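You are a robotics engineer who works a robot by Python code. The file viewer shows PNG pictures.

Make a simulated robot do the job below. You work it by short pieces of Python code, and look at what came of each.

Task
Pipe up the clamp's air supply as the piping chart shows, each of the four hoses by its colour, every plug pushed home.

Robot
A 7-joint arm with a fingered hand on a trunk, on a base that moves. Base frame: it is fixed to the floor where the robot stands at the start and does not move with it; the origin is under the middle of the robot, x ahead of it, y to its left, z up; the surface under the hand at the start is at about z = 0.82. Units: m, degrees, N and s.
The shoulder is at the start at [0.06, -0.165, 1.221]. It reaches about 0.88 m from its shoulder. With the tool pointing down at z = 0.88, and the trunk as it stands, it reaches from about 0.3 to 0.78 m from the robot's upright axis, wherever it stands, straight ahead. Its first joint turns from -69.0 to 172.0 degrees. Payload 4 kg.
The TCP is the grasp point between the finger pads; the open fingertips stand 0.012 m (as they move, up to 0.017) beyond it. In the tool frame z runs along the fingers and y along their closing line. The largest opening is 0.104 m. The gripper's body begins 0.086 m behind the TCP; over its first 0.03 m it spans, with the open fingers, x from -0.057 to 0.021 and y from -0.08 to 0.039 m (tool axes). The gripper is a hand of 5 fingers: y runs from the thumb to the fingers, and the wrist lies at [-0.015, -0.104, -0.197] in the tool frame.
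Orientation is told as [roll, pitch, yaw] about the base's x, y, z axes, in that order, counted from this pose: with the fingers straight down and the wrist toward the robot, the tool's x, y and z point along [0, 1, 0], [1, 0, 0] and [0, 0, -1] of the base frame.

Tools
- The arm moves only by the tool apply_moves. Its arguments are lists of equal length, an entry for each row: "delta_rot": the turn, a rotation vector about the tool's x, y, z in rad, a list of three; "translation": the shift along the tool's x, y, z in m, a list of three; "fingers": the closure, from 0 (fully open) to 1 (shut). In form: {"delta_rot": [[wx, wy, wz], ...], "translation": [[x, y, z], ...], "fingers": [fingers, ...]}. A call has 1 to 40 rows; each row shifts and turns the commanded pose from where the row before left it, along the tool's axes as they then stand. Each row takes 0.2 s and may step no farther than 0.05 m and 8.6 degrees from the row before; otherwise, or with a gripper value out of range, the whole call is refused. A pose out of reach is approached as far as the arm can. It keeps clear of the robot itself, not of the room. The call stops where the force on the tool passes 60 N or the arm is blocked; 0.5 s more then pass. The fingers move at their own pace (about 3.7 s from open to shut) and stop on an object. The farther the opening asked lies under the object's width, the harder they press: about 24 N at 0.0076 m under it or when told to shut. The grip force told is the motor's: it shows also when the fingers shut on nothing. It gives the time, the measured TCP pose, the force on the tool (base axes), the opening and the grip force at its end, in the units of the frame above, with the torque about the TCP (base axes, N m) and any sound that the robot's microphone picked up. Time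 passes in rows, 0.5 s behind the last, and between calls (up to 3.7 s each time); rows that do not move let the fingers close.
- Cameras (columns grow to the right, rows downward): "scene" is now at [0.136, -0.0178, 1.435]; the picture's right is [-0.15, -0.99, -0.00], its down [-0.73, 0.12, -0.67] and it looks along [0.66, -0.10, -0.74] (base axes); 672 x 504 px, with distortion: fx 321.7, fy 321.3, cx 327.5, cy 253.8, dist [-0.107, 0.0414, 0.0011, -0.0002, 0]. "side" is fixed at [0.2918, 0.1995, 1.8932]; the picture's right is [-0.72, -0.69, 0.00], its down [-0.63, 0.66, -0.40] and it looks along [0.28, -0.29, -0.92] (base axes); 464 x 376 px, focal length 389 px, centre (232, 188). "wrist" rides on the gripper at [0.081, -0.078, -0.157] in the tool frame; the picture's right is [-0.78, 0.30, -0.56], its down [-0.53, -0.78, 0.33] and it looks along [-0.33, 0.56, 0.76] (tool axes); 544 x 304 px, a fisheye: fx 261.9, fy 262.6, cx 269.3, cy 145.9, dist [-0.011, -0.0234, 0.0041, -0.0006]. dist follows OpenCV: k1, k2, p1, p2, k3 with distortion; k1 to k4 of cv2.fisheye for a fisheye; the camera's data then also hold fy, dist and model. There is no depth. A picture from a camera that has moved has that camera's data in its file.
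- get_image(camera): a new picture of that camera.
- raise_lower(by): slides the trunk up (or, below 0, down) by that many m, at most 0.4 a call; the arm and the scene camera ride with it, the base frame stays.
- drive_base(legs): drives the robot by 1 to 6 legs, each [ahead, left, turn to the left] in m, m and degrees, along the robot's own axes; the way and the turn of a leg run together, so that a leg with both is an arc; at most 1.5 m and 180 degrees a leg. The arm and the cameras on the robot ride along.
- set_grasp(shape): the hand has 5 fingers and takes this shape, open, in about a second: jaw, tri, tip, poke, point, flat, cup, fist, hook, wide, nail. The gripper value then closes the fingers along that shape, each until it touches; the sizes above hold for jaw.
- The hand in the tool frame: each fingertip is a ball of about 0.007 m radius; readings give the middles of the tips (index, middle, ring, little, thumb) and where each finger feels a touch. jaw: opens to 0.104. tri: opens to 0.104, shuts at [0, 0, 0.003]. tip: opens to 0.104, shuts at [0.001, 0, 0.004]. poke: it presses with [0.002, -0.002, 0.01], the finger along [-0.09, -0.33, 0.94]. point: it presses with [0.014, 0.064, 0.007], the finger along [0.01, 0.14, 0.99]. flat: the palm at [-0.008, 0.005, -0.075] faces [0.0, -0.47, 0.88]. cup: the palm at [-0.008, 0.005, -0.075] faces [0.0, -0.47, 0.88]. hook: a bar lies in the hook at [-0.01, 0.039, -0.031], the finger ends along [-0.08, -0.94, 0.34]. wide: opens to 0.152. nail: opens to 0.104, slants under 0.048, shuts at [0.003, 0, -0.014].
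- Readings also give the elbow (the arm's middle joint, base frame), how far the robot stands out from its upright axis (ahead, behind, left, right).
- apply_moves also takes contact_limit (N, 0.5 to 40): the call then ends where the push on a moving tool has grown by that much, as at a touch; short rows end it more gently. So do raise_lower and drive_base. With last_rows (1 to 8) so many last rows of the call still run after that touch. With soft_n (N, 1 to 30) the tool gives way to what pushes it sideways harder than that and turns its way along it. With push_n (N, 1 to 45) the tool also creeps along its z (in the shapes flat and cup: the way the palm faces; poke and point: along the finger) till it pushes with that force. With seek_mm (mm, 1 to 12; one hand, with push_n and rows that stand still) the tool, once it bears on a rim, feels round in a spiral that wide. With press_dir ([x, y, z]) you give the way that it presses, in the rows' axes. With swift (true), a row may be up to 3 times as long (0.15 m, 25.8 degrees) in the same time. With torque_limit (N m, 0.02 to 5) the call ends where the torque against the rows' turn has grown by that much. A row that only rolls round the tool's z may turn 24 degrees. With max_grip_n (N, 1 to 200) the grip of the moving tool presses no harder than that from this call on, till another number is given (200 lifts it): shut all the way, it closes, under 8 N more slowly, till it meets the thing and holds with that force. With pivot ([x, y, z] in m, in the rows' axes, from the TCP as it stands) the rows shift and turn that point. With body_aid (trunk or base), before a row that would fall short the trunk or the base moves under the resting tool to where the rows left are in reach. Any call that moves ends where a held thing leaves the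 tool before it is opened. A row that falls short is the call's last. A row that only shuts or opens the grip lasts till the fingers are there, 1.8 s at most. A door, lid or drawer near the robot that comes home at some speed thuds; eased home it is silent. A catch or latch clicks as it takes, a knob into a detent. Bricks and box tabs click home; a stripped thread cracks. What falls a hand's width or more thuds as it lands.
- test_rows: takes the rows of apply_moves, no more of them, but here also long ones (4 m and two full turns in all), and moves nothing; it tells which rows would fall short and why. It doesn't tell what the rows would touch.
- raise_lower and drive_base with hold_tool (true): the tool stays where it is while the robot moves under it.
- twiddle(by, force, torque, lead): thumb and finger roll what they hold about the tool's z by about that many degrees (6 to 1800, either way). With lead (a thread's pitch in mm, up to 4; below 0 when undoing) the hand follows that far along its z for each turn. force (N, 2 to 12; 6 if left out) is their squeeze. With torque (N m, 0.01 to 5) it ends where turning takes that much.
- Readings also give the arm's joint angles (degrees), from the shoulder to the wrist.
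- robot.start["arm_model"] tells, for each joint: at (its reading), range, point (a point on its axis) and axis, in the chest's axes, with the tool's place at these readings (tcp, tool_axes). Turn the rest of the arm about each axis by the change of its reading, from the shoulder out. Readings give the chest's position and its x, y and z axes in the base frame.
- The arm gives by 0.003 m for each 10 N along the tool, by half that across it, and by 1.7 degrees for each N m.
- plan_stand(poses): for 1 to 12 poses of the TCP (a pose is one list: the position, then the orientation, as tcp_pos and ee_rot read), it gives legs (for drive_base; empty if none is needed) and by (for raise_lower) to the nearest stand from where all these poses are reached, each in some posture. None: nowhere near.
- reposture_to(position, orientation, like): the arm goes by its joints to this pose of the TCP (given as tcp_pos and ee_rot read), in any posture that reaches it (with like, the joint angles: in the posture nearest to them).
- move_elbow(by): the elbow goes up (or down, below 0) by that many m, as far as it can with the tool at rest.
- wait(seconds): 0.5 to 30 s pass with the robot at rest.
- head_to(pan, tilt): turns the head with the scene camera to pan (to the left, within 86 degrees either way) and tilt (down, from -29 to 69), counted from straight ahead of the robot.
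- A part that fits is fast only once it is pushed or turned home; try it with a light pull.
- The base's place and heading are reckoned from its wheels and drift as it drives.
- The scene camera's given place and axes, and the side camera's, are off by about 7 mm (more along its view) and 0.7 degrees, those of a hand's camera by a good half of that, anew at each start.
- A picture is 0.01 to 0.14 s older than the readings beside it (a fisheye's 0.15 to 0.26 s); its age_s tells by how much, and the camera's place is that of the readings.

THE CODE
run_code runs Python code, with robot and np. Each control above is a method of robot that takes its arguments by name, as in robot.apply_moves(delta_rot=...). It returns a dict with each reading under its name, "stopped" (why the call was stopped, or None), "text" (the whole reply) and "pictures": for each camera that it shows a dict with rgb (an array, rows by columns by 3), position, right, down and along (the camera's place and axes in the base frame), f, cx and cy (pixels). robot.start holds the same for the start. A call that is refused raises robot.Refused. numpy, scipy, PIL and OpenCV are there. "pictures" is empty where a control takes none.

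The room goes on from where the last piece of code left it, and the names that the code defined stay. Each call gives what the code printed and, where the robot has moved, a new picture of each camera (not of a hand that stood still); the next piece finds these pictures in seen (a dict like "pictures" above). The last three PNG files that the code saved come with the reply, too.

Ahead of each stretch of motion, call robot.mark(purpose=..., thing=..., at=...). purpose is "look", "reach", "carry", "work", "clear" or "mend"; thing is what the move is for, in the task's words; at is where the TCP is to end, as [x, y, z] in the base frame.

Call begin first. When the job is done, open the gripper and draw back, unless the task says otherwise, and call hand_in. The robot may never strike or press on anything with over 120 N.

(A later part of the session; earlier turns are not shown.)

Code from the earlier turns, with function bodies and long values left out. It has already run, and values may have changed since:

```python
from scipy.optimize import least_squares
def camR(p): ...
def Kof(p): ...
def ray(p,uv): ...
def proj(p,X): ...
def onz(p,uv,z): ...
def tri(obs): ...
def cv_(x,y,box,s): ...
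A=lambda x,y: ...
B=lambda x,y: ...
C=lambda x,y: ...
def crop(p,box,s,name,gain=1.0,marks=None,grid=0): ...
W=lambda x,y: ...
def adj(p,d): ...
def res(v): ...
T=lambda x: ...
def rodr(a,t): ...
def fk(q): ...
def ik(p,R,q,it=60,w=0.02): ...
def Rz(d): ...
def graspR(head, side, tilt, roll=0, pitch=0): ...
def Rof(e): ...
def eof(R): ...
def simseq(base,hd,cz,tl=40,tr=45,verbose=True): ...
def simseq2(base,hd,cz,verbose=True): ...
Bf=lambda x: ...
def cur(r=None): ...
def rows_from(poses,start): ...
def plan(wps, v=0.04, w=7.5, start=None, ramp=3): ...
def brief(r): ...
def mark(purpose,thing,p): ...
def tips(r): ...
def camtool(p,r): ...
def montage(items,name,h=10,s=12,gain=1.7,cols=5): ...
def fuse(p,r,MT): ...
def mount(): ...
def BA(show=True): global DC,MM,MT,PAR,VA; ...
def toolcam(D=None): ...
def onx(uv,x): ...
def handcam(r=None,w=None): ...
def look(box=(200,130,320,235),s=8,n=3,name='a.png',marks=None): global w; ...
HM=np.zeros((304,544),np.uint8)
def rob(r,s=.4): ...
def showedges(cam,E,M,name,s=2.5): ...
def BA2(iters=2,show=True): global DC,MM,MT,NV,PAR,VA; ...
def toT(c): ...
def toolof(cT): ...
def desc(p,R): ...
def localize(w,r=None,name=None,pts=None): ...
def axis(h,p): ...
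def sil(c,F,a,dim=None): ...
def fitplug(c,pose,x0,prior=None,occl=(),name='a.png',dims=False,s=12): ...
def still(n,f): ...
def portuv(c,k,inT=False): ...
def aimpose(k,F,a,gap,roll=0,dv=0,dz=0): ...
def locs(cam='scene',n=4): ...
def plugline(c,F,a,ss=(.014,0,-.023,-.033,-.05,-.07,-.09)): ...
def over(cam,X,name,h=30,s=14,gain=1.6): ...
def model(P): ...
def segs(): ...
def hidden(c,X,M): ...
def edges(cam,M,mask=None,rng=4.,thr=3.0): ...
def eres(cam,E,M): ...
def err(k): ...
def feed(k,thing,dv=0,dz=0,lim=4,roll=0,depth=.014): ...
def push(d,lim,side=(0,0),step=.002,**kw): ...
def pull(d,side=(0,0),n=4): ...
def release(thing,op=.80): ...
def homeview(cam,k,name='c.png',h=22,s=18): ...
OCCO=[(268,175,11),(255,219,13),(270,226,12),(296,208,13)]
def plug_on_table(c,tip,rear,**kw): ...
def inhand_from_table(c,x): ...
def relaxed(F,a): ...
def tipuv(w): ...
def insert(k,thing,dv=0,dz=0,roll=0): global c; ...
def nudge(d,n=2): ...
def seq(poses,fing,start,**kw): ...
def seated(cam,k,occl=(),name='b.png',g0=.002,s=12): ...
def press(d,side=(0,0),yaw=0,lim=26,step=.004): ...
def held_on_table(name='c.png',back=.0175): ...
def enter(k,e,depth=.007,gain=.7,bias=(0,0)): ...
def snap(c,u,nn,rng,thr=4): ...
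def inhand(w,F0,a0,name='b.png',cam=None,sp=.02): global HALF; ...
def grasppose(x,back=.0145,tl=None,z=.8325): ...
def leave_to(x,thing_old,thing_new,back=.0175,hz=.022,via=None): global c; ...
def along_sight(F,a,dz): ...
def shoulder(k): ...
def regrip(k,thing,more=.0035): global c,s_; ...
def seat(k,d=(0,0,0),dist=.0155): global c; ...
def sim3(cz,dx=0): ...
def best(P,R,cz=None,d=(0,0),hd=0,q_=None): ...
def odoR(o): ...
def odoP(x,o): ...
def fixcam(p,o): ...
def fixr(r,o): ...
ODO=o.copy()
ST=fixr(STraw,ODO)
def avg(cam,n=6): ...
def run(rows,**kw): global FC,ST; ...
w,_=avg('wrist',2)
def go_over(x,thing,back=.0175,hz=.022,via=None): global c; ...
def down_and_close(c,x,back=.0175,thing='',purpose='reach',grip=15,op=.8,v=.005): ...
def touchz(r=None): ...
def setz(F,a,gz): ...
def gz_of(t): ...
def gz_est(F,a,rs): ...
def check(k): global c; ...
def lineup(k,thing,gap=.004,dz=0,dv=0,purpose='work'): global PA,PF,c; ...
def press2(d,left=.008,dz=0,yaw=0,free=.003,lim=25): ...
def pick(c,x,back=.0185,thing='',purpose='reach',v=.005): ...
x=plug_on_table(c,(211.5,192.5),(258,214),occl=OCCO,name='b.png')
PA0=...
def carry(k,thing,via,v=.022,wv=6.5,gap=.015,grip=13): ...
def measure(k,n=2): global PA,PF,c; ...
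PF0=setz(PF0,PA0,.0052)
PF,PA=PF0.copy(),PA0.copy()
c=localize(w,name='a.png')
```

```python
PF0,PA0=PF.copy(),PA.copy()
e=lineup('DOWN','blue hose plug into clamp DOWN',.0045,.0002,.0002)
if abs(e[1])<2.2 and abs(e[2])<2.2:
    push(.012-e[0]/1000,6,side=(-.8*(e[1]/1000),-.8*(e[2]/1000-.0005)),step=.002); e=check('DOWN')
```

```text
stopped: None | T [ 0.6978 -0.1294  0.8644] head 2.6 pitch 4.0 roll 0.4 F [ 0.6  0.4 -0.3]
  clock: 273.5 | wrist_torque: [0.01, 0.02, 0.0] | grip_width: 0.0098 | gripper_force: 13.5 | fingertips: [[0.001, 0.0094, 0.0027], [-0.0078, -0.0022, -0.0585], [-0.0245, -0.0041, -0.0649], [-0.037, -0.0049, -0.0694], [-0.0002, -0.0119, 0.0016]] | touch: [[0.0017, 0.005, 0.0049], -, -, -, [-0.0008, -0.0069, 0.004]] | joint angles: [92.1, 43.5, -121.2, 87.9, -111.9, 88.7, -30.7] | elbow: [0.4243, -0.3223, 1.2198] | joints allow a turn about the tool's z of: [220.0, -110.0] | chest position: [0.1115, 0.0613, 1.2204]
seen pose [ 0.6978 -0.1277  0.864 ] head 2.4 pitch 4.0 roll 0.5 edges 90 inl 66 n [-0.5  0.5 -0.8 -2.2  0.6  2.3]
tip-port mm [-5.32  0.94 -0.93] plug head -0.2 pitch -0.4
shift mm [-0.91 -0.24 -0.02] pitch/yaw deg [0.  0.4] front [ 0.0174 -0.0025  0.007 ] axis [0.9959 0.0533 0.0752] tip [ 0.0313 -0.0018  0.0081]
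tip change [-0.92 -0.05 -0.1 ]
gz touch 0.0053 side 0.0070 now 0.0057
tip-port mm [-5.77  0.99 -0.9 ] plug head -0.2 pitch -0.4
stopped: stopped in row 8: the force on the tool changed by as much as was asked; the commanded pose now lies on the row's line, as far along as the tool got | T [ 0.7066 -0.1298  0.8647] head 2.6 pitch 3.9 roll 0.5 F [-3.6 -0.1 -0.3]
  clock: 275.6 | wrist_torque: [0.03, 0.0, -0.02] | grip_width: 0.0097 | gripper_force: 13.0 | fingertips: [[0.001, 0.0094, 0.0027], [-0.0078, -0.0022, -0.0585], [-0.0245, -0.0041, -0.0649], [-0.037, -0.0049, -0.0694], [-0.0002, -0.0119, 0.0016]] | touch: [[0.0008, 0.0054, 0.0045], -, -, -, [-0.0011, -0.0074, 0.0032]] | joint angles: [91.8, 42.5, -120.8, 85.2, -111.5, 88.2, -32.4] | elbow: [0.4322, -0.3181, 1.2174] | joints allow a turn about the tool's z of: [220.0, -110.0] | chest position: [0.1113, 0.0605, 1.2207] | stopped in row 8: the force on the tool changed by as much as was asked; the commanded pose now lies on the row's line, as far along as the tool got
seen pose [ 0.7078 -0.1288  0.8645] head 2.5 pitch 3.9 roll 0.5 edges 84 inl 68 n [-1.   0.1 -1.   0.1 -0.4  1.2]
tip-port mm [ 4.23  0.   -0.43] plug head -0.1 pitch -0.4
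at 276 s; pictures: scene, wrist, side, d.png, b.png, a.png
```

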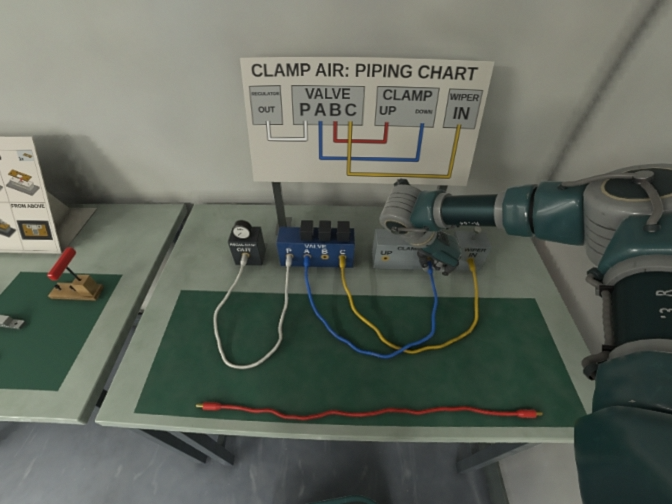

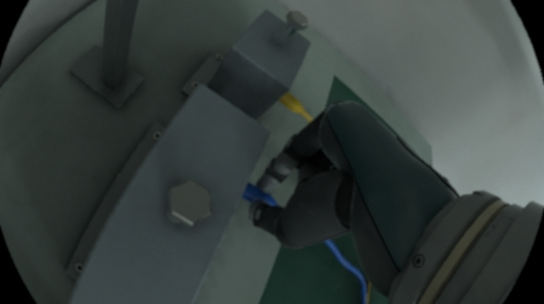

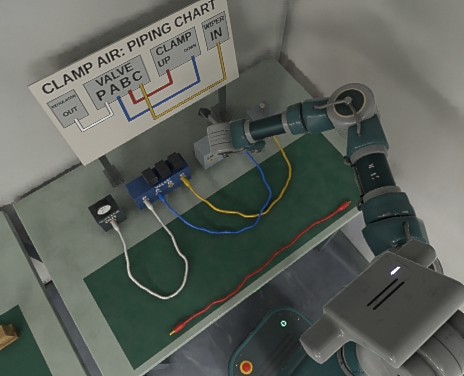

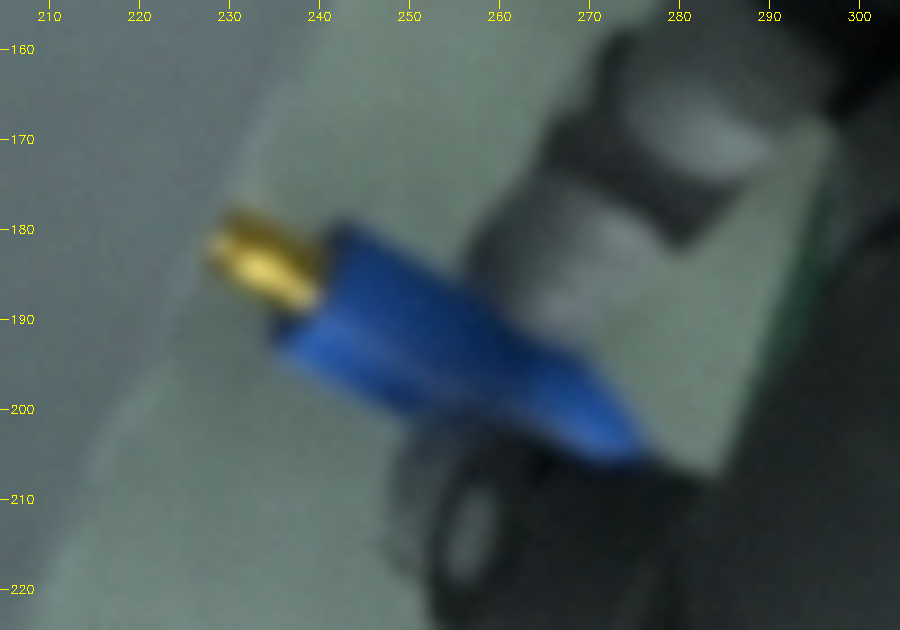

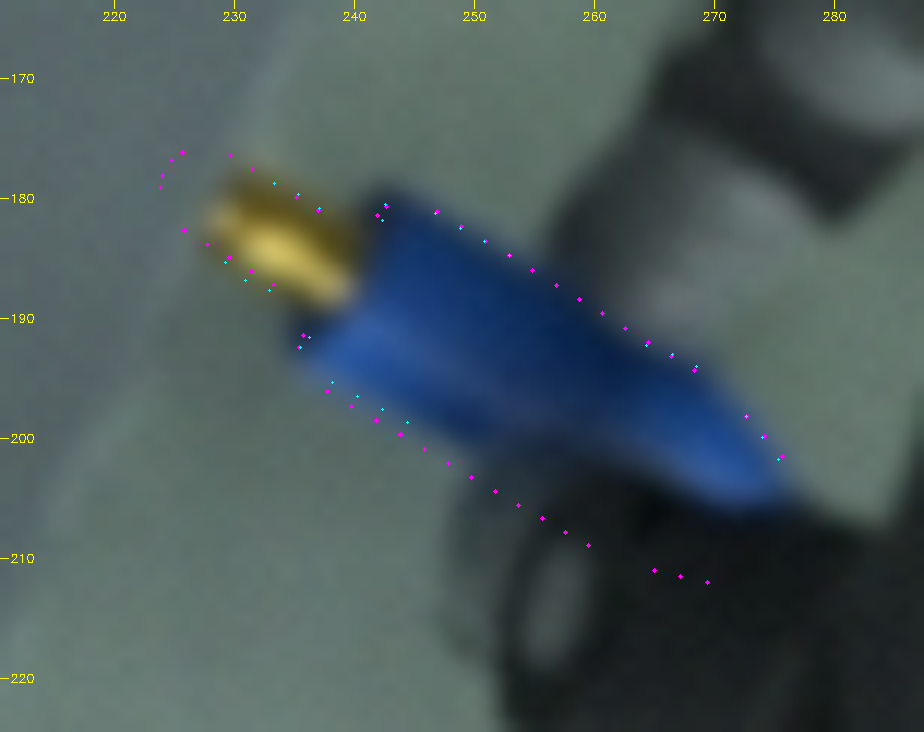

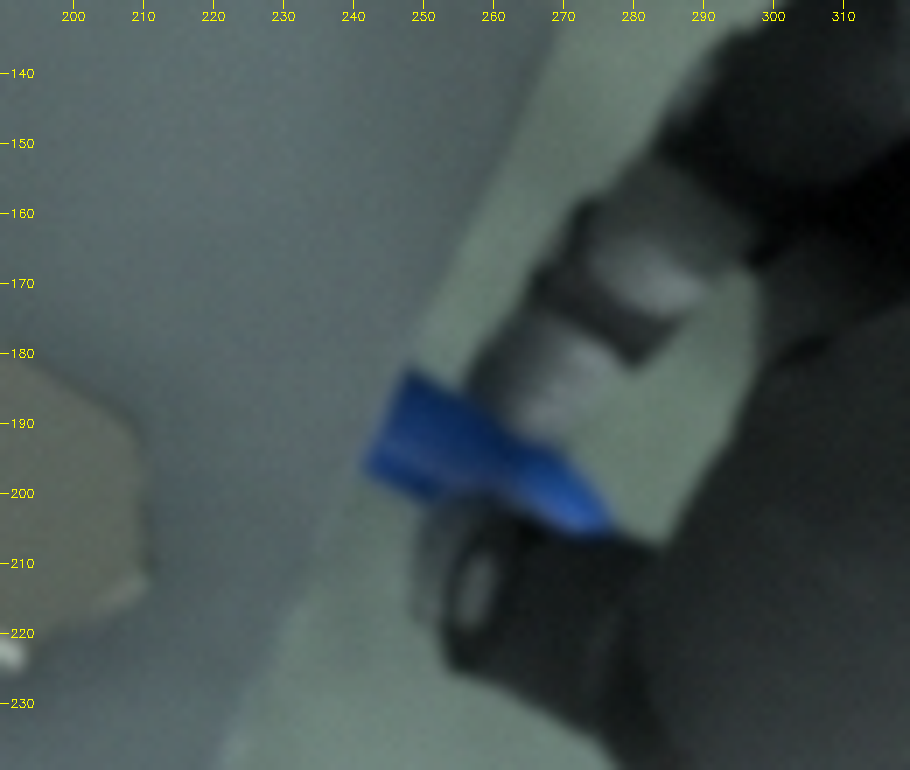

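```python
def shoulder(k): return np.array([T(MM[k])[0]-.0315,T(MM[k])[1]-.0020,T(MM[k])[2]+.0022]),graspR(-9,1,5,0)
regrip('DOWN','blue hose plug into clamp DOWN',more=.0065)
```

```text
stopped: None | T [ 0.7015 -0.127   0.8624] head -9.2 pitch 5.2 roll 0.2 F [-0.4 -0.8  0.1]
  clock: 278.3 | wrist_torque: [0.01, 0.0, -0.02] | grip_width: 0.0199 | gripper_force: 0.1 | fingertips: [[0.0014, 0.0156, 0.0042], [-0.0104, -0.0044, -0.0467], [-0.0261, -0.0074, -0.0549], [-0.0361, -0.0076, -0.062], [-0.0005, -0.017, 0.0031]] | joint angles: [90.0, 40.6, -118.9, 81.5, -107.2, 92.4, -23.7] | elbow: [0.4391, -0.3072, 1.2095] | joints allow a turn about the tool's z of: [210.0, -120.0] | chest position: [0.1127, 0.0604, 1.222]
seen pose [ 0.7022 -0.1286  0.8636] head -9.1 pitch 5.1 roll -0.0 edges 49 inl 14 n [-0.1 -0.9 -0.3  3.2  1.4 -1.5]
to go [ 2.   1.1 -2.3]
at 278 s; pictures: scene, wrist, side, a.png, b.png
```

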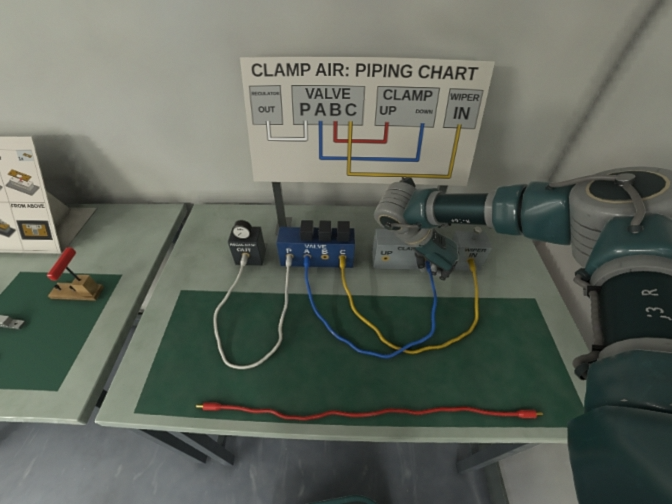

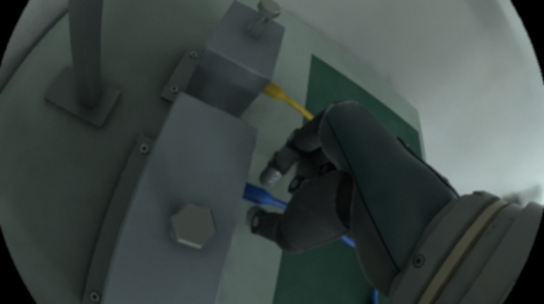

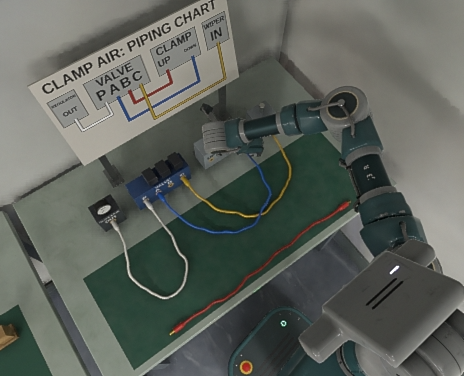

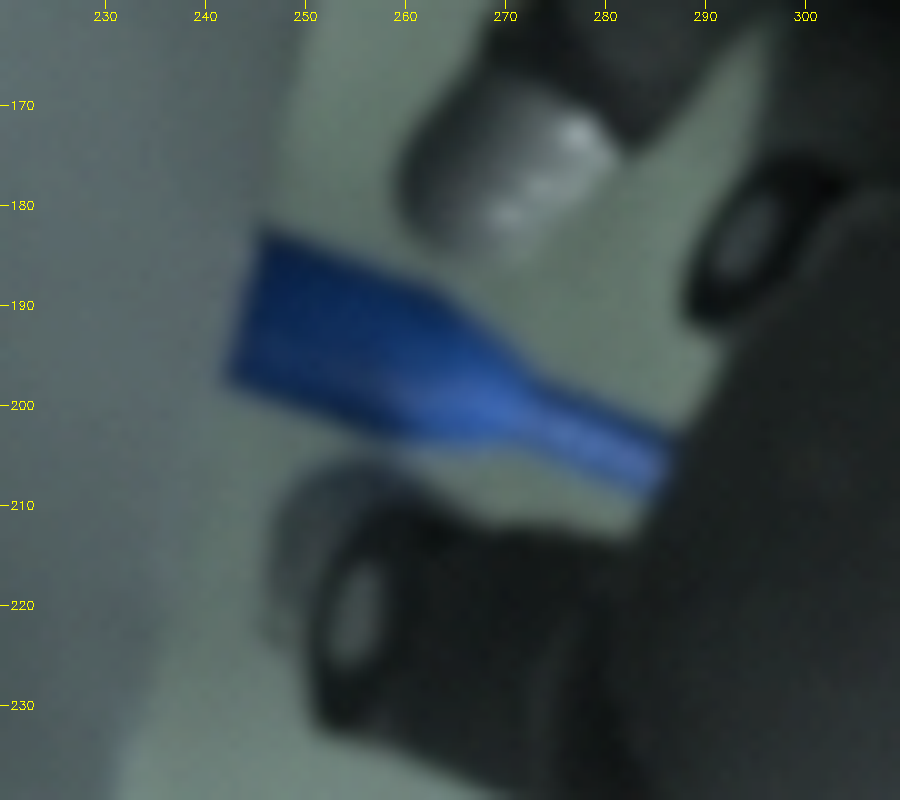

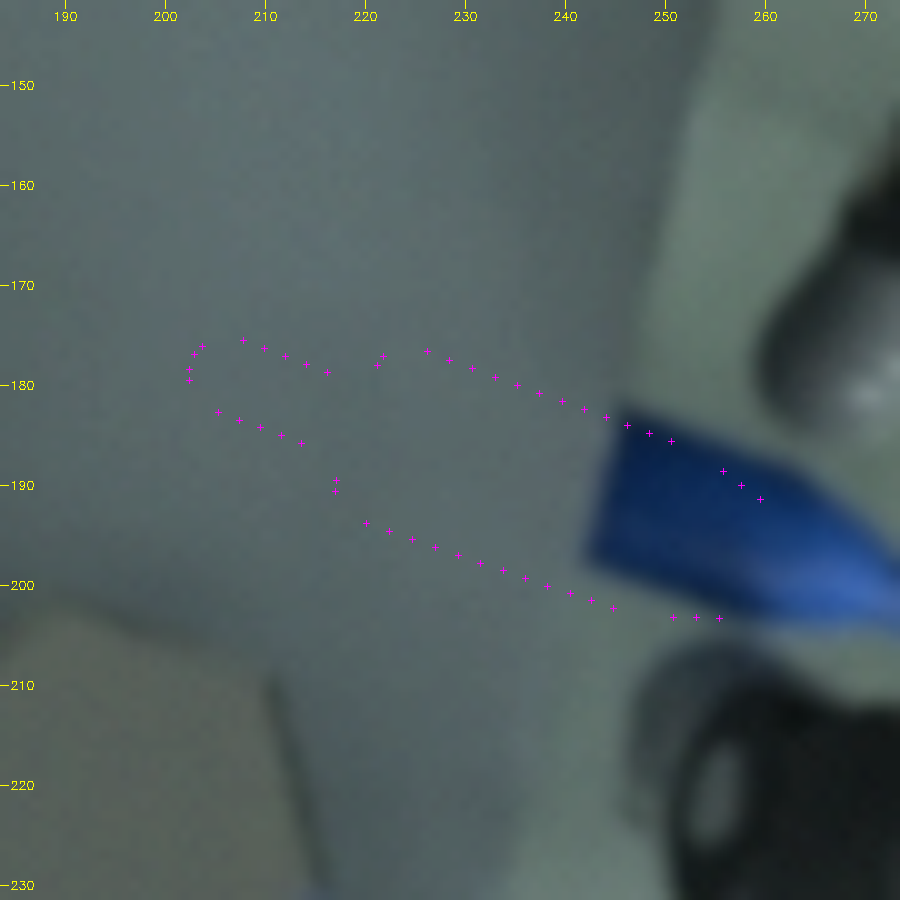

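```python
w,r_=avg('wrist',1); print({k:r_[k] for k in r_ if k in('tcp_pos','clock')})
ST=dict(ST); 
if 'tcp_pos' in r_: q=fixr(r_,ODO); ST['tcp_pos']=q['tcp_pos']; ST['ee_rot']=q['ee_rot']
else:
    ST['tcp_pos']=w['position']-Rof(ST['ee_rot'])@MT[0]
print(cur()[0]); c=localize(w); homeview(c,'DOWN','c.png',h=45,s=10)
d=shoulder('DOWN')[0]-toolof(c)[0]; print(d*1000)
```

```text
{}
[ 0.7024 -0.1276  0.8628]
seen pose [ 0.7033 -0.1291  0.8635] head -9.1 pitch 5.1 roll -0.0 edges 56 inl 20 n [-0.5 -1.2 -0.3  3.3  0.6 -1.7]
[ 0.9055  1.5707 -2.2562]
at 278 s; pictures: c.png
```

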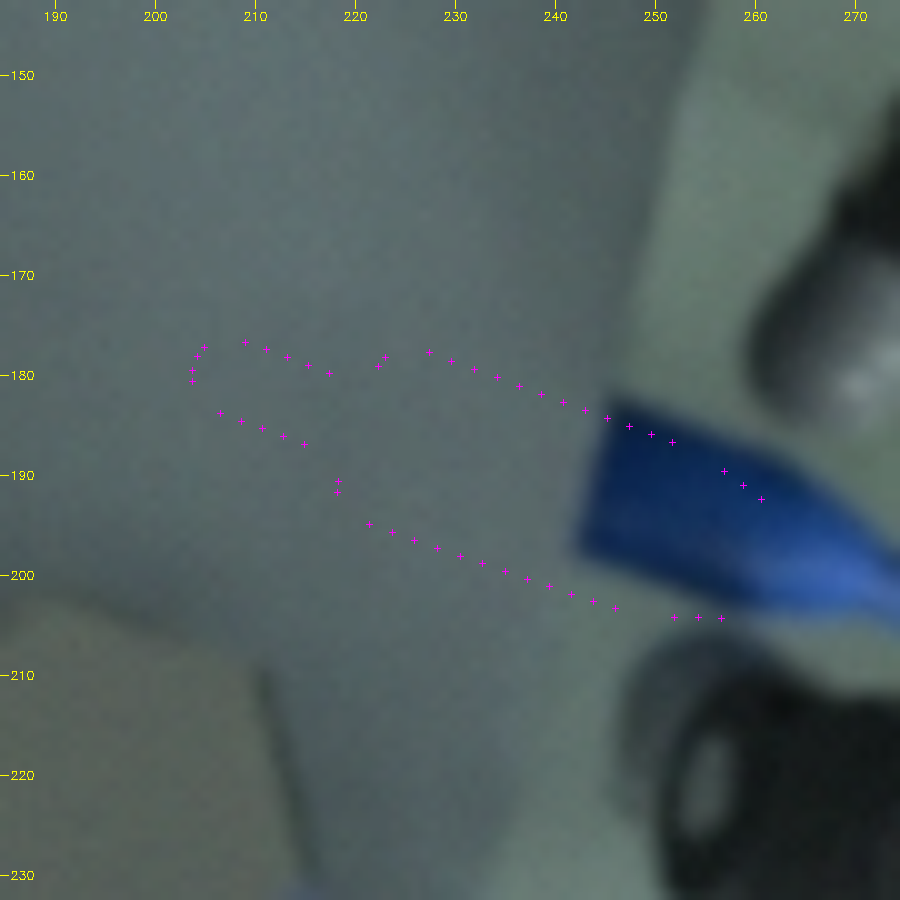

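```python
def localize(w,r=None,name=None,pts=None):
    r=r or ST; b=fuse(w,r,MT)
    def one(n,pri,rngs):
        for it,rg in enumerate(rngs):
            E=edges(adj(b,DC[2]+n),MM,HM,rng=rg,thr=4); sg=(2.5,1.5,.6,.4)[-len(rngs):][it]
            n=least_squares(lambda n:np.r_[.6*rob(eres(adj(b,DC[2]+n),E,MM),sg) if E else [],n/np.array([pri]*3+[.002]*3)],n,x_scale=.001).x
        return (int((np.abs(eres(adj(b,DC[2]+n),E,MM))<.4).sum()) if E else 0),n,E
    o=one(np.zeros(6),.0008,(5,3,2.5))
    if o[0]<.6*len(o[2]):
        for d in [(0,0,0),(3,0,0),(-3,0,0),(0,3,0),(0,-3,0)]:
            o2=one(np.r_[np.array(d)*.001,0,0,0],.002,(8,5,3,2.5))
            if o2[0]>o[0]*1.15: o=o2
    k,n,E=o; c=adj(b,DC[2]+n)
    if name: showedges(c,E,MM,name)
    cT=toT(c); print('seen pose',desc(*toolof(cT)),'edges',len(E),'inl',k,'n',np.round(n*1000,1)); return cT
c=localize(w,name='a.png'); homeview(c,'DOWN','c.png',h=45,s=10)
d=shoulder('DOWN')[0]-toolof(c)[0]; print(d*1000)
```

```text
seen pose [ 0.7049 -0.1294  0.8637] head -9.1 pitch 5.1 roll 0.0 edges 69 inl 27 n [-1.8 -2.3 -0.7  2.   0.8 -2.7]
[-0.6694  1.9087 -2.4094]
at 278 s; pictures: a.png, c.png
```

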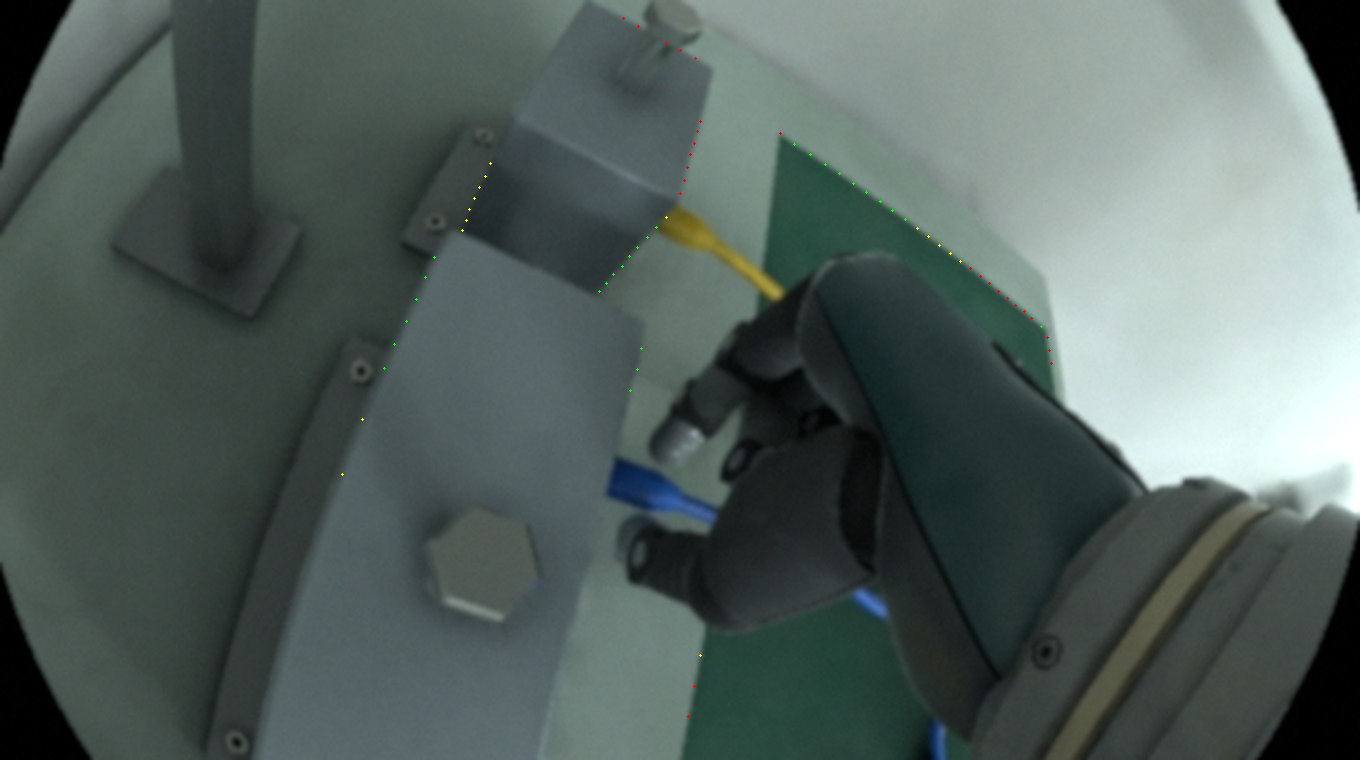

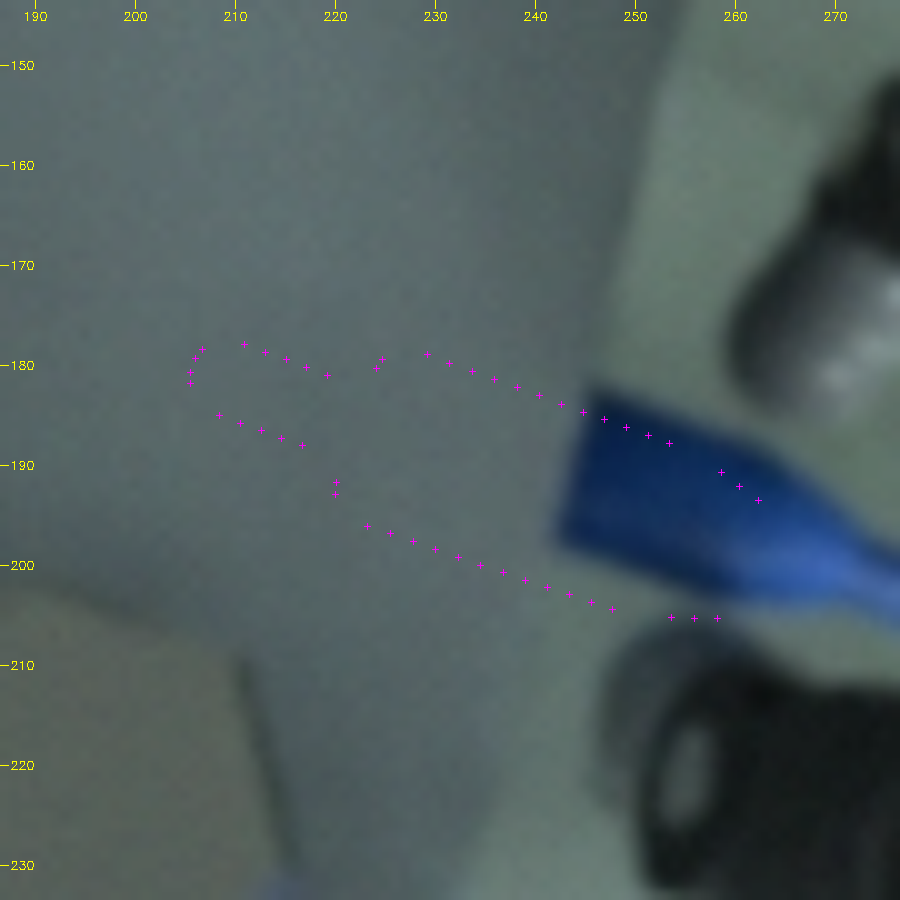

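```python
def localize(w,r=None,name=None,pts=None):
    r=r or ST; b=fuse(w,r,MT)
    def one(n,pri,pr,rngs):
        for it,rg in enumerate(rngs):
            E=edges(adj(b,DC[2]+n),MM,HM,rng=rg,thr=4); sg=(4,2.5,1.5,.6,.4)[-len(rngs):][it]
            n=least_squares(lambda n:np.r_[.6*rob(eres(adj(b,DC[2]+n),E,MM),sg) if E else [],n/np.array([pri]*3+[pr]*3)],n,x_scale=.001).x
        return (int((np.abs(eres(adj(b,DC[2]+n),E,MM))<.4).sum()) if E else 0),n,E
    o=one(np.zeros(6),.0008,.002,(5,3,2.5))
    if o[0]<.6*len(o[2]):
        o2=one(np.zeros(6),.002,.015,(10,8,5,3,2.5))
        if o2[0]>o[0]*1.15: o=o2
    k,n,E=o; c=adj(b,DC[2]+n)
    if name: showedges(c,E,MM,name)
    cT=toT(c); print('seen pose',desc(*toolof(cT)),'edges',len(E),'inl',k,'n',np.round(n*1000,1)); return cT
c=localize(w,name='a.png'); homeview(c,'DOWN','c.png',h=45,s=10)
d=shoulder('DOWN')[0]-toolof(c)[0]; print(d*1000, w.get('age_s'))
```

```text
seen pose [ 0.7043 -0.1274  0.8628] head -7.6 pitch 5.2 roll -0.0 edges 109 inl 94 n [ -0.6   2.7  -1.3  16.4  -9.8 -21.8]
[-0.0644 -0.1511 -1.5853] 0.202
at 278 s; pictures: a.png, c.png
```

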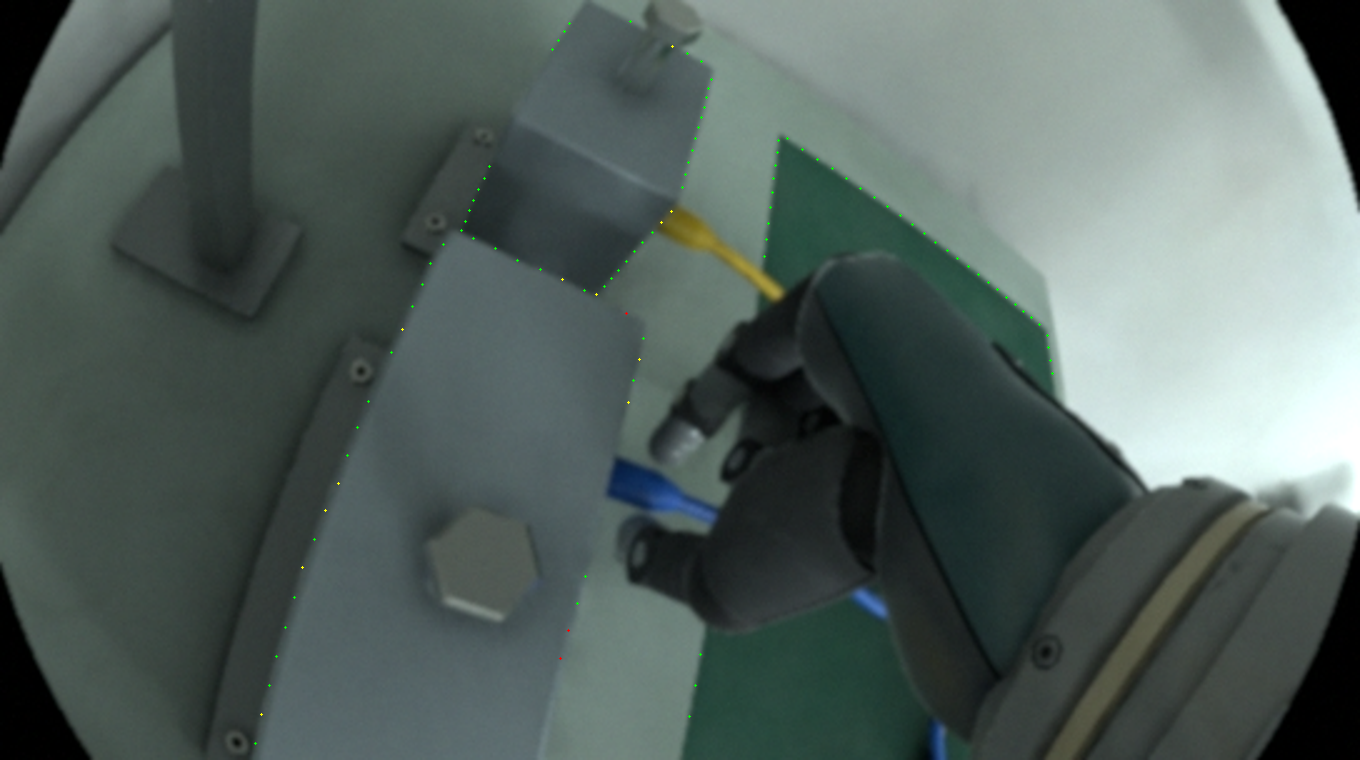

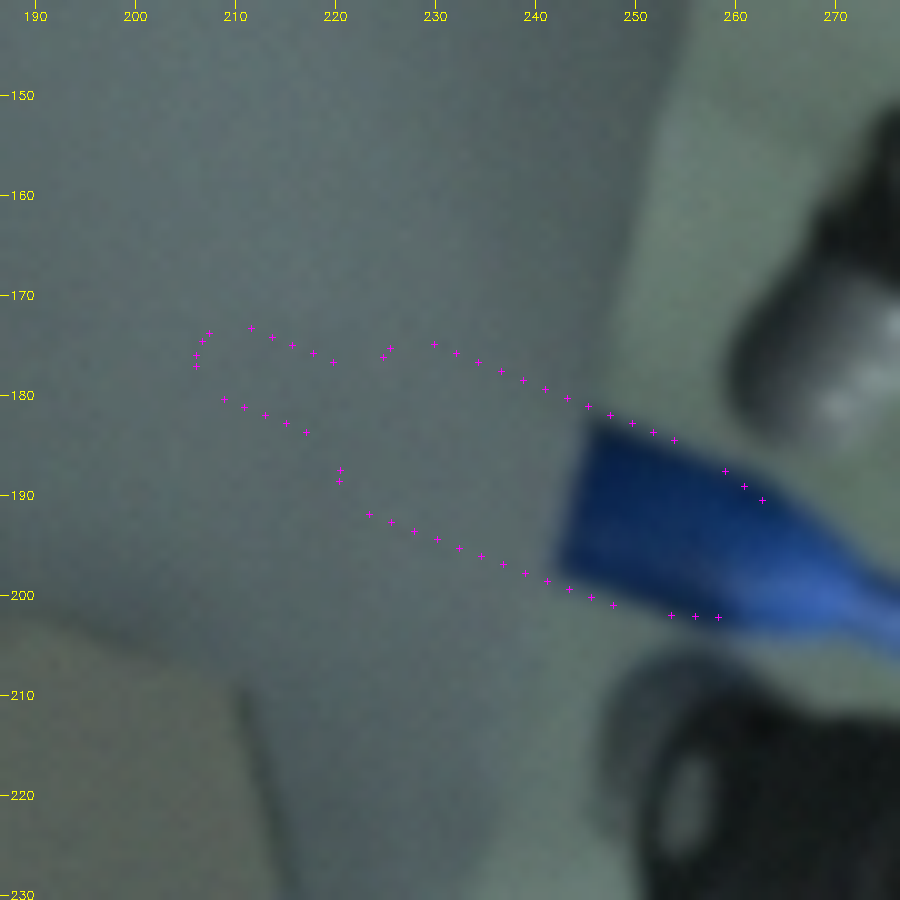

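```python
def seat(k,d=(0,0,0),dist=.0165,dz=.0005,left=.008):
    global c
    p,R=cur(); seq([(p+np.array(d),R)]*2,[.82,1.],(p,R),max_grip_n=200)
    P=[(p+[dist*t,left*t,dz*t],R) for t in np.arange(1,6)/5]
    r=seq(P,[1.]*5,(p,R),contact_limit=25)
    look((220,160,310,240),10,n=1); c=localize(w); homeview(c,k,'b.png',h=45,s=10); return 'snap' in r['text']
ok=seat('DOWN',(.0018,0,-.001)); print(ok)
```

```text
stopped: None | T [ 0.7034 -0.1279  0.8617] head -9.0 pitch 5.1 roll 0.1 F [-0.1  0.5  0.4]
  clock: 280.0 | wrist_torque: [0.0, -0.02, -0.01] | grip_width: 0.0074 | gripper_force: 24.3 | fingertips: [[0.0007, 0.009, 0.0025], [-0.0093, -0.0028, -0.0528], [-0.0254, -0.0073, -0.0609], [-0.036, -0.0078, -0.0665], [-0.0002, -0.0127, 0.0032]] | touch: [[0.0013, 0.0044, 0.0024], -, -, -, [0.0001, -0.0078, 0.0029]] | joint angles: [89.9, 40.4, -118.9, 80.9, -107.2, 92.2, -24.1] | elbow: [0.4401, -0.3077, 1.2082] | joints allow a turn about the tool's z of: [210.0, -120.0] | chest position: [0.1127, 0.0603, 1.222]
stopped: None | T [ 0.7153 -0.1242  0.8588] head -9.7 pitch 4.7 roll -0.2 F [-14.1  -5.4   0.8]
  clock: 281.4 | wrist_torque: [0.03, 0.07, -0.12] | grip_width: 0.008 | gripper_force: 24.4 | fingertips: [[0.0008, 0.0117, 0.0035], [-0.0087, -0.0024, -0.0586], [-0.0252, -0.005, -0.0659], [-0.0364, -0.0049, -0.0699], [-0.0041, -0.0089, 0.0014]] | touch: [[0.0002, 0.0079, 0.003], -, -, -, [-0.0033, -0.0034, 0.0012]] | joint angles: [88.8, 37.5, -118.3, 75.9, -106.2, 92.4, -26.2] | elbow: [0.4479, -0.2948, 1.2052] | joints allow a turn about the tool's z of: [210.0, -120.0] | chest position: [0.1087, 0.0598, 1.2214]
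seen pose [ 0.7135 -0.1241  0.8597] head -9.5 pitch 4.6 roll -0.4 edges 95 inl 90 n [ 1.2  0.8  0.1  1.   1.5 -1.2]
False
at 281 s; pictures: scene, wrist, side, a.png, b.png
```

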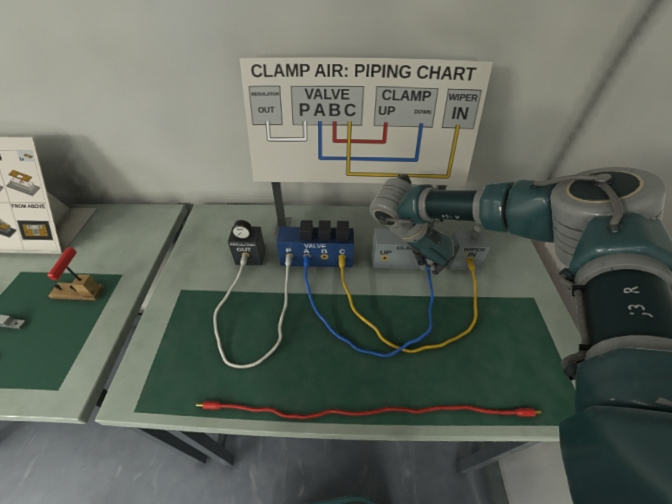

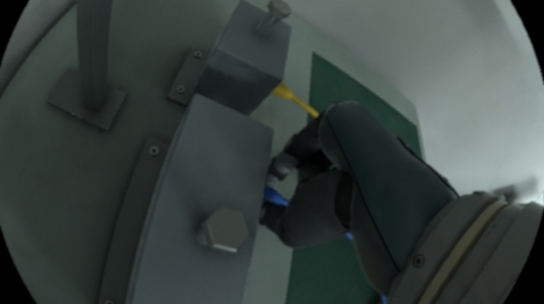

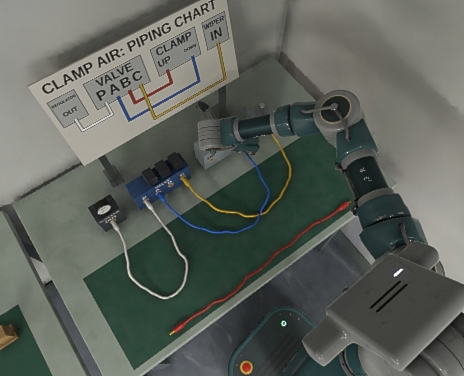

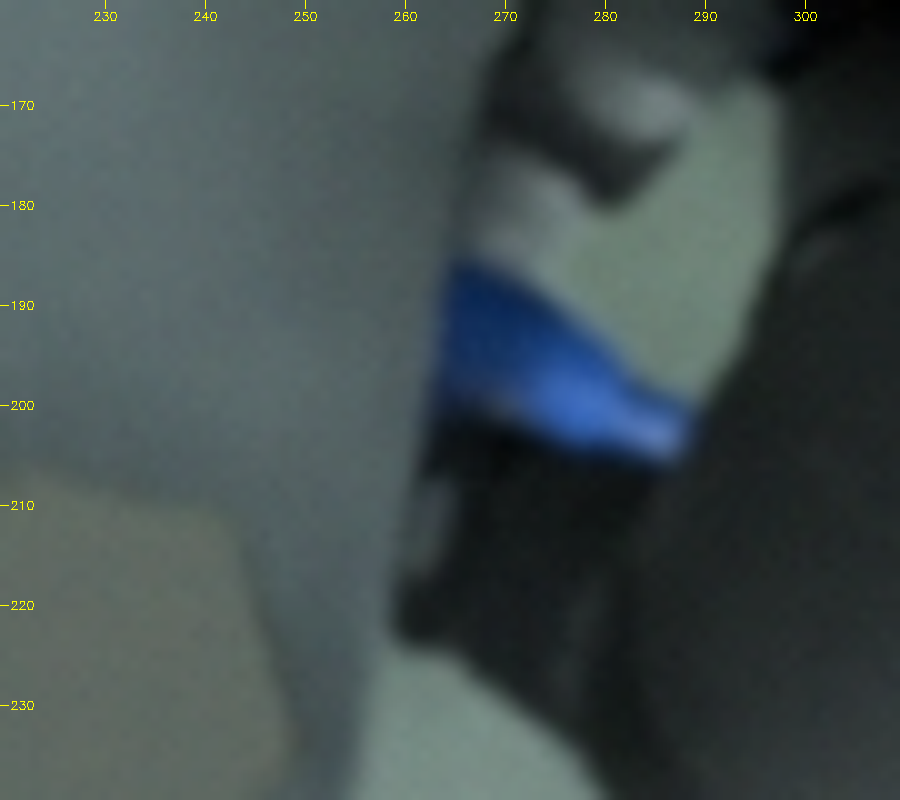

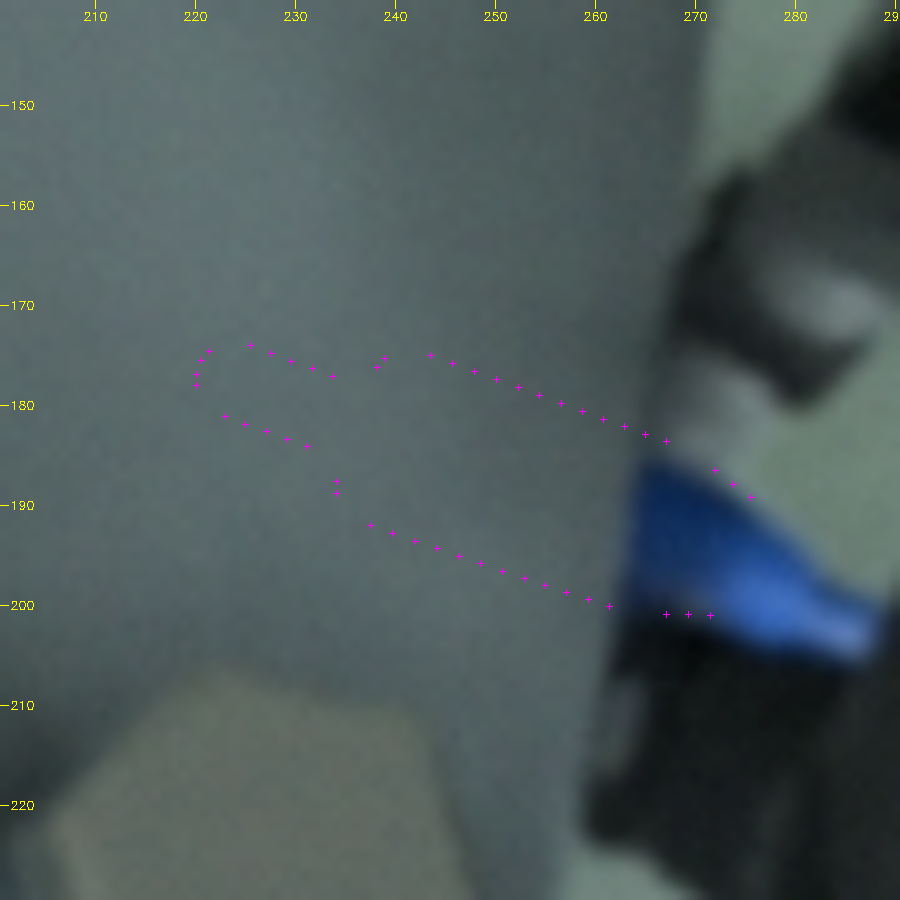

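```python
p,R=cur()
r=seq([(p+[.0022,-.0003,.0003],R),(p+[.0045,-.0006,.0006],R)],[1.]*2,(p,R),contact_limit=12)
look((220,160,310,240),10,n=1); c=localize(w); homeview(c,'DOWN','b.png',h=45,s=10);
if 'snap' in r['text']:
    Fu=-T(r['contact_force'])[0]; r=pull(.00048*(Fu+5),side=(-.0065,0))
    look((220,160,310,240),10,n=1); c=localize(w); homeview(c,'DOWN','b.png',h=45,s=10)
```

```text
stopped: None | T [ 0.7191 -0.1239  0.8604] head -9.5 pitch 4.7 roll -0.3 F [-16.7  -2.8   0.5]
  clock: 282.4 | wrist_torque: [0.02, 0.02, -0.16] | grip_width: 0.0071 | gripper_force: 24.1 | fingertips: [[0.0008, 0.0126, 0.004], [-0.0087, -0.0024, -0.0586], [-0.0255, -0.0036, -0.0653], [-0.0364, -0.0049, -0.0699], [-0.0062, -0.0082, 0.0012]] | touch: [[-0.0002, 0.0086, 0.0028], -, -, -, [-0.0049, -0.003, 0.0009]] | joint angles: [88.7, 37.2, -118.2, 74.8, -106.1, 92.2, -27.0] | elbow: [0.4481, -0.2953, 1.2052] | joints allow a turn about the tool's z of: [210.0, -120.0] | chest position: [0.1084, 0.0602, 1.2214] | heard: snap
seen pose [ 0.7174 -0.1231  0.86  ] head -9.4 pitch 4.6 roll -0.4 edges 97 inl 90 n [ 0.5  0.8  0.2  0.2  0.5 -1.4]
stopped: None | T [ 0.7166 -0.1254  0.8606] head -9.1 pitch 5.1 roll 0.2 F [ 1.3  1.5 -0.2]
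  clock: 283.5 | wrist_torque: [0.06, 0.0, 0.0] | grip_width: 0.0066 | gripper_force: 24.0 | fingertips: [[0.001, 0.0106, 0.0035], [-0.0087, -0.0024, -0.0586], [-0.0255, -0.0036, -0.0653], [-0.0364, -0.0049, -0.0699], [-0.0039, -0.0096, 0.0016]] | touch: [[0.0004, 0.0088, 0.0033], -, -, -, [-0.0041, -0.0038, 0.0019]] | joint angles: [89.3, 39.0, -118.3, 77.8, -106.9, 91.9, -25.8] | elbow: [0.4465, -0.3, 1.2062] | joints allow a turn about the tool's z of: [210.0, -120.0] | chest position: [0.1125, 0.0604, 1.22]
seen pose [ 0.7168 -0.1251  0.8604] head -9.1 pitch 5.1 roll 0.1 edges 97 inl 88 n [-0.8  0.9 -0.1  0.6 -0.3 -0.3]
at 284 s; pictures: scene, wrist, side, a.png, b.png
```

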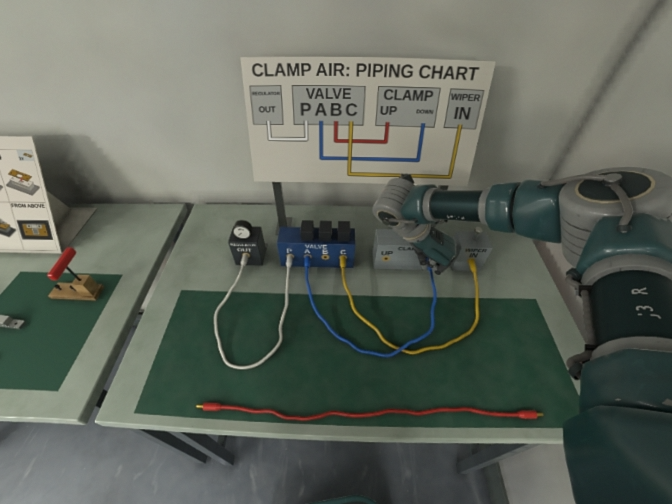

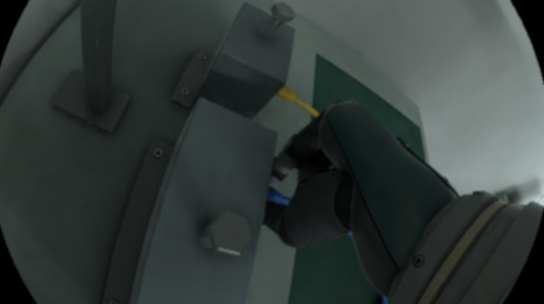

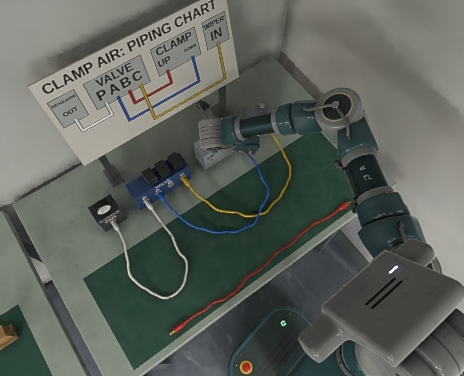

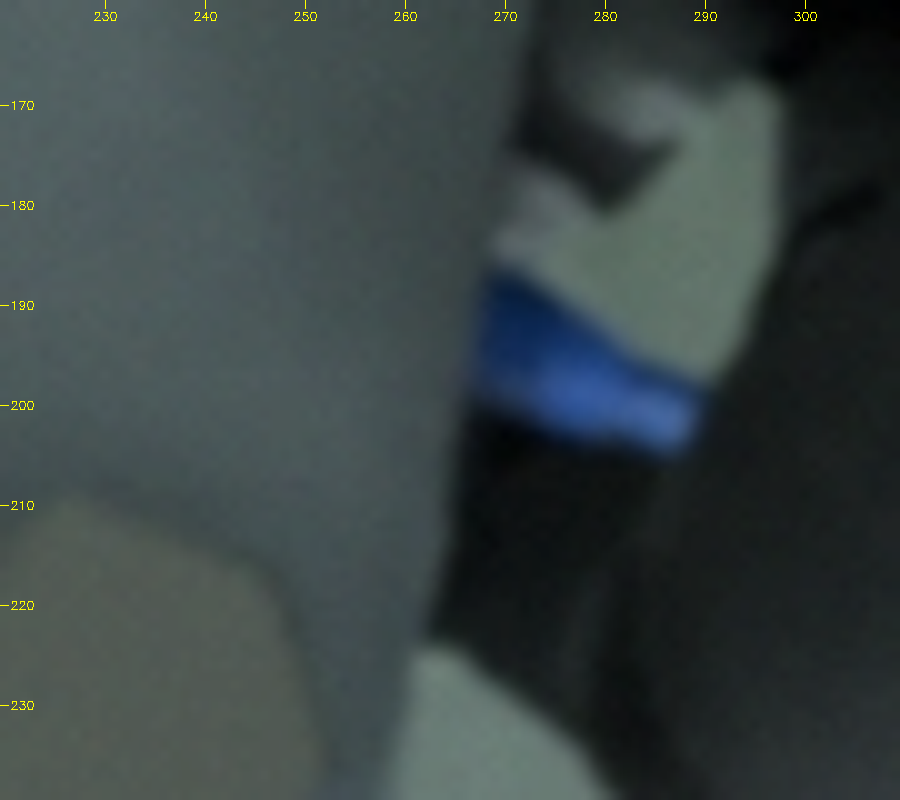

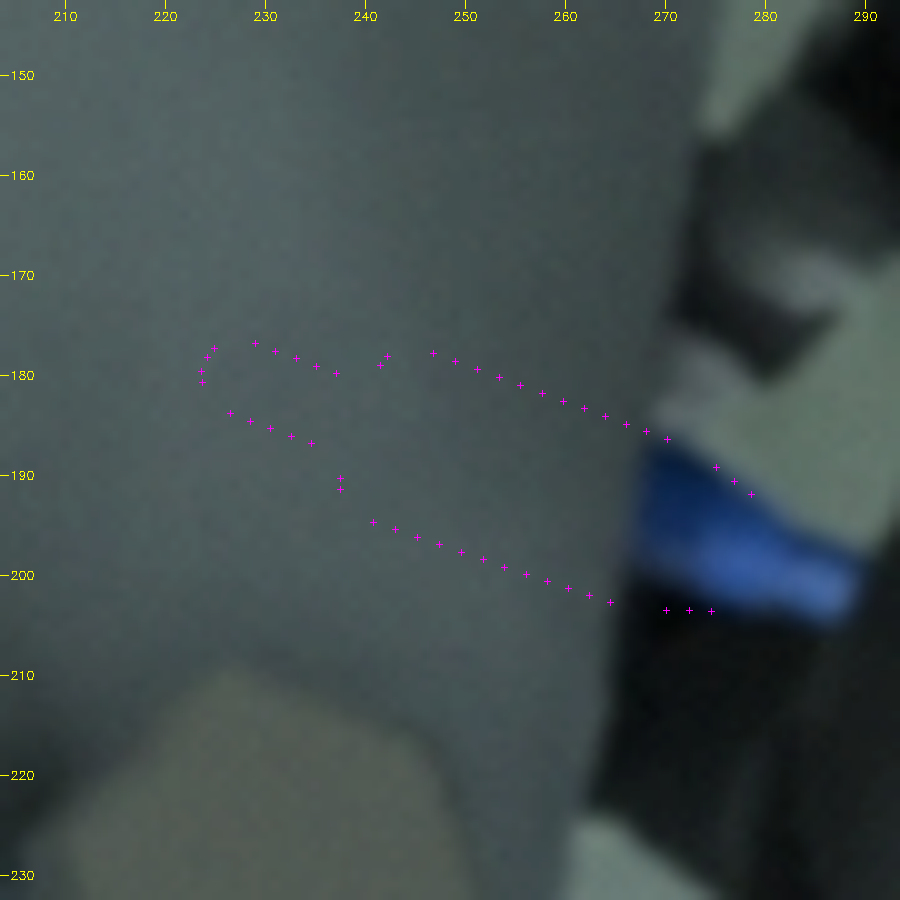

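```python
r=pull(.0025,n=1)
look((220,160,310,240),10,n=1); c=localize(w); homeview(c,'DOWN','b.png',h=45,s=10)
s_=locs(n=3); COL='r'; x=plug_on_table(s_,(543.5,415),(517,414),name='c.png')
xl=plug_on_table(s_,(196.5,406.5),(222,406.5),name='a.png')
for P,h in [((.39,.27,.832),110),((.39,.27,.866),110),((.40,.24,.832),118)]: print(best(P,graspR(h,1,4,1)))
```

```text
stopped: None | T [ 0.7161 -0.1258  0.8616] head -9.0 pitch 5.4 roll 0.1 F [4.5 1.5 0.5]
  clock: 283.9 | wrist_torque: [0.02, -0.04, 0.06] | grip_width: 0.0066 | gripper_force: 24.0 | fingertips: [[0.001, 0.0106, 0.0035], [-0.0087, -0.0024, -0.0586], [-0.0255, -0.0036, -0.0653], [-0.0364, -0.0049, -0.0699], [-0.0035, -0.0097, 0.0022]] | touch: [[-0.0002, 0.0064, 0.0028], -, -, -, [-0.003, -0.005, 0.0016]] | joint angles: [89.5, 39.3, -118.4, 78.5, -107.1, 91.9, -25.5] | elbow: [0.4421, -0.3043, 1.2071] | joints allow a turn about the tool's z of: [210.0, -120.0] | chest position: [0.113, 0.0604, 1.22]
seen pose [ 0.7164 -0.1254  0.8609] head -9.0 pitch 5.3 roll 0.1 edges 99 inl 92 n [-0.9  0.9 -0.  -0.2  1.5 -0.8]
plug front u,v,head [  0.3944  -0.2744 -91.8103]
plug front u,v,head [ 0.3938  0.3255 94.3385]
(0.01, array([  83.,    0., -124.,  122., -148.,   84.,  -49.]), 16)
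(0.008, array([  83.,    3., -118.,  125., -146.,   88.,  -54.]), 18)
(0.025, array([  89.,    5., -131.,  127., -154.,   75.,  -51.]), 10)
at 284 s; pictures: scene, wrist, side, b.png, c.png, a.png
```

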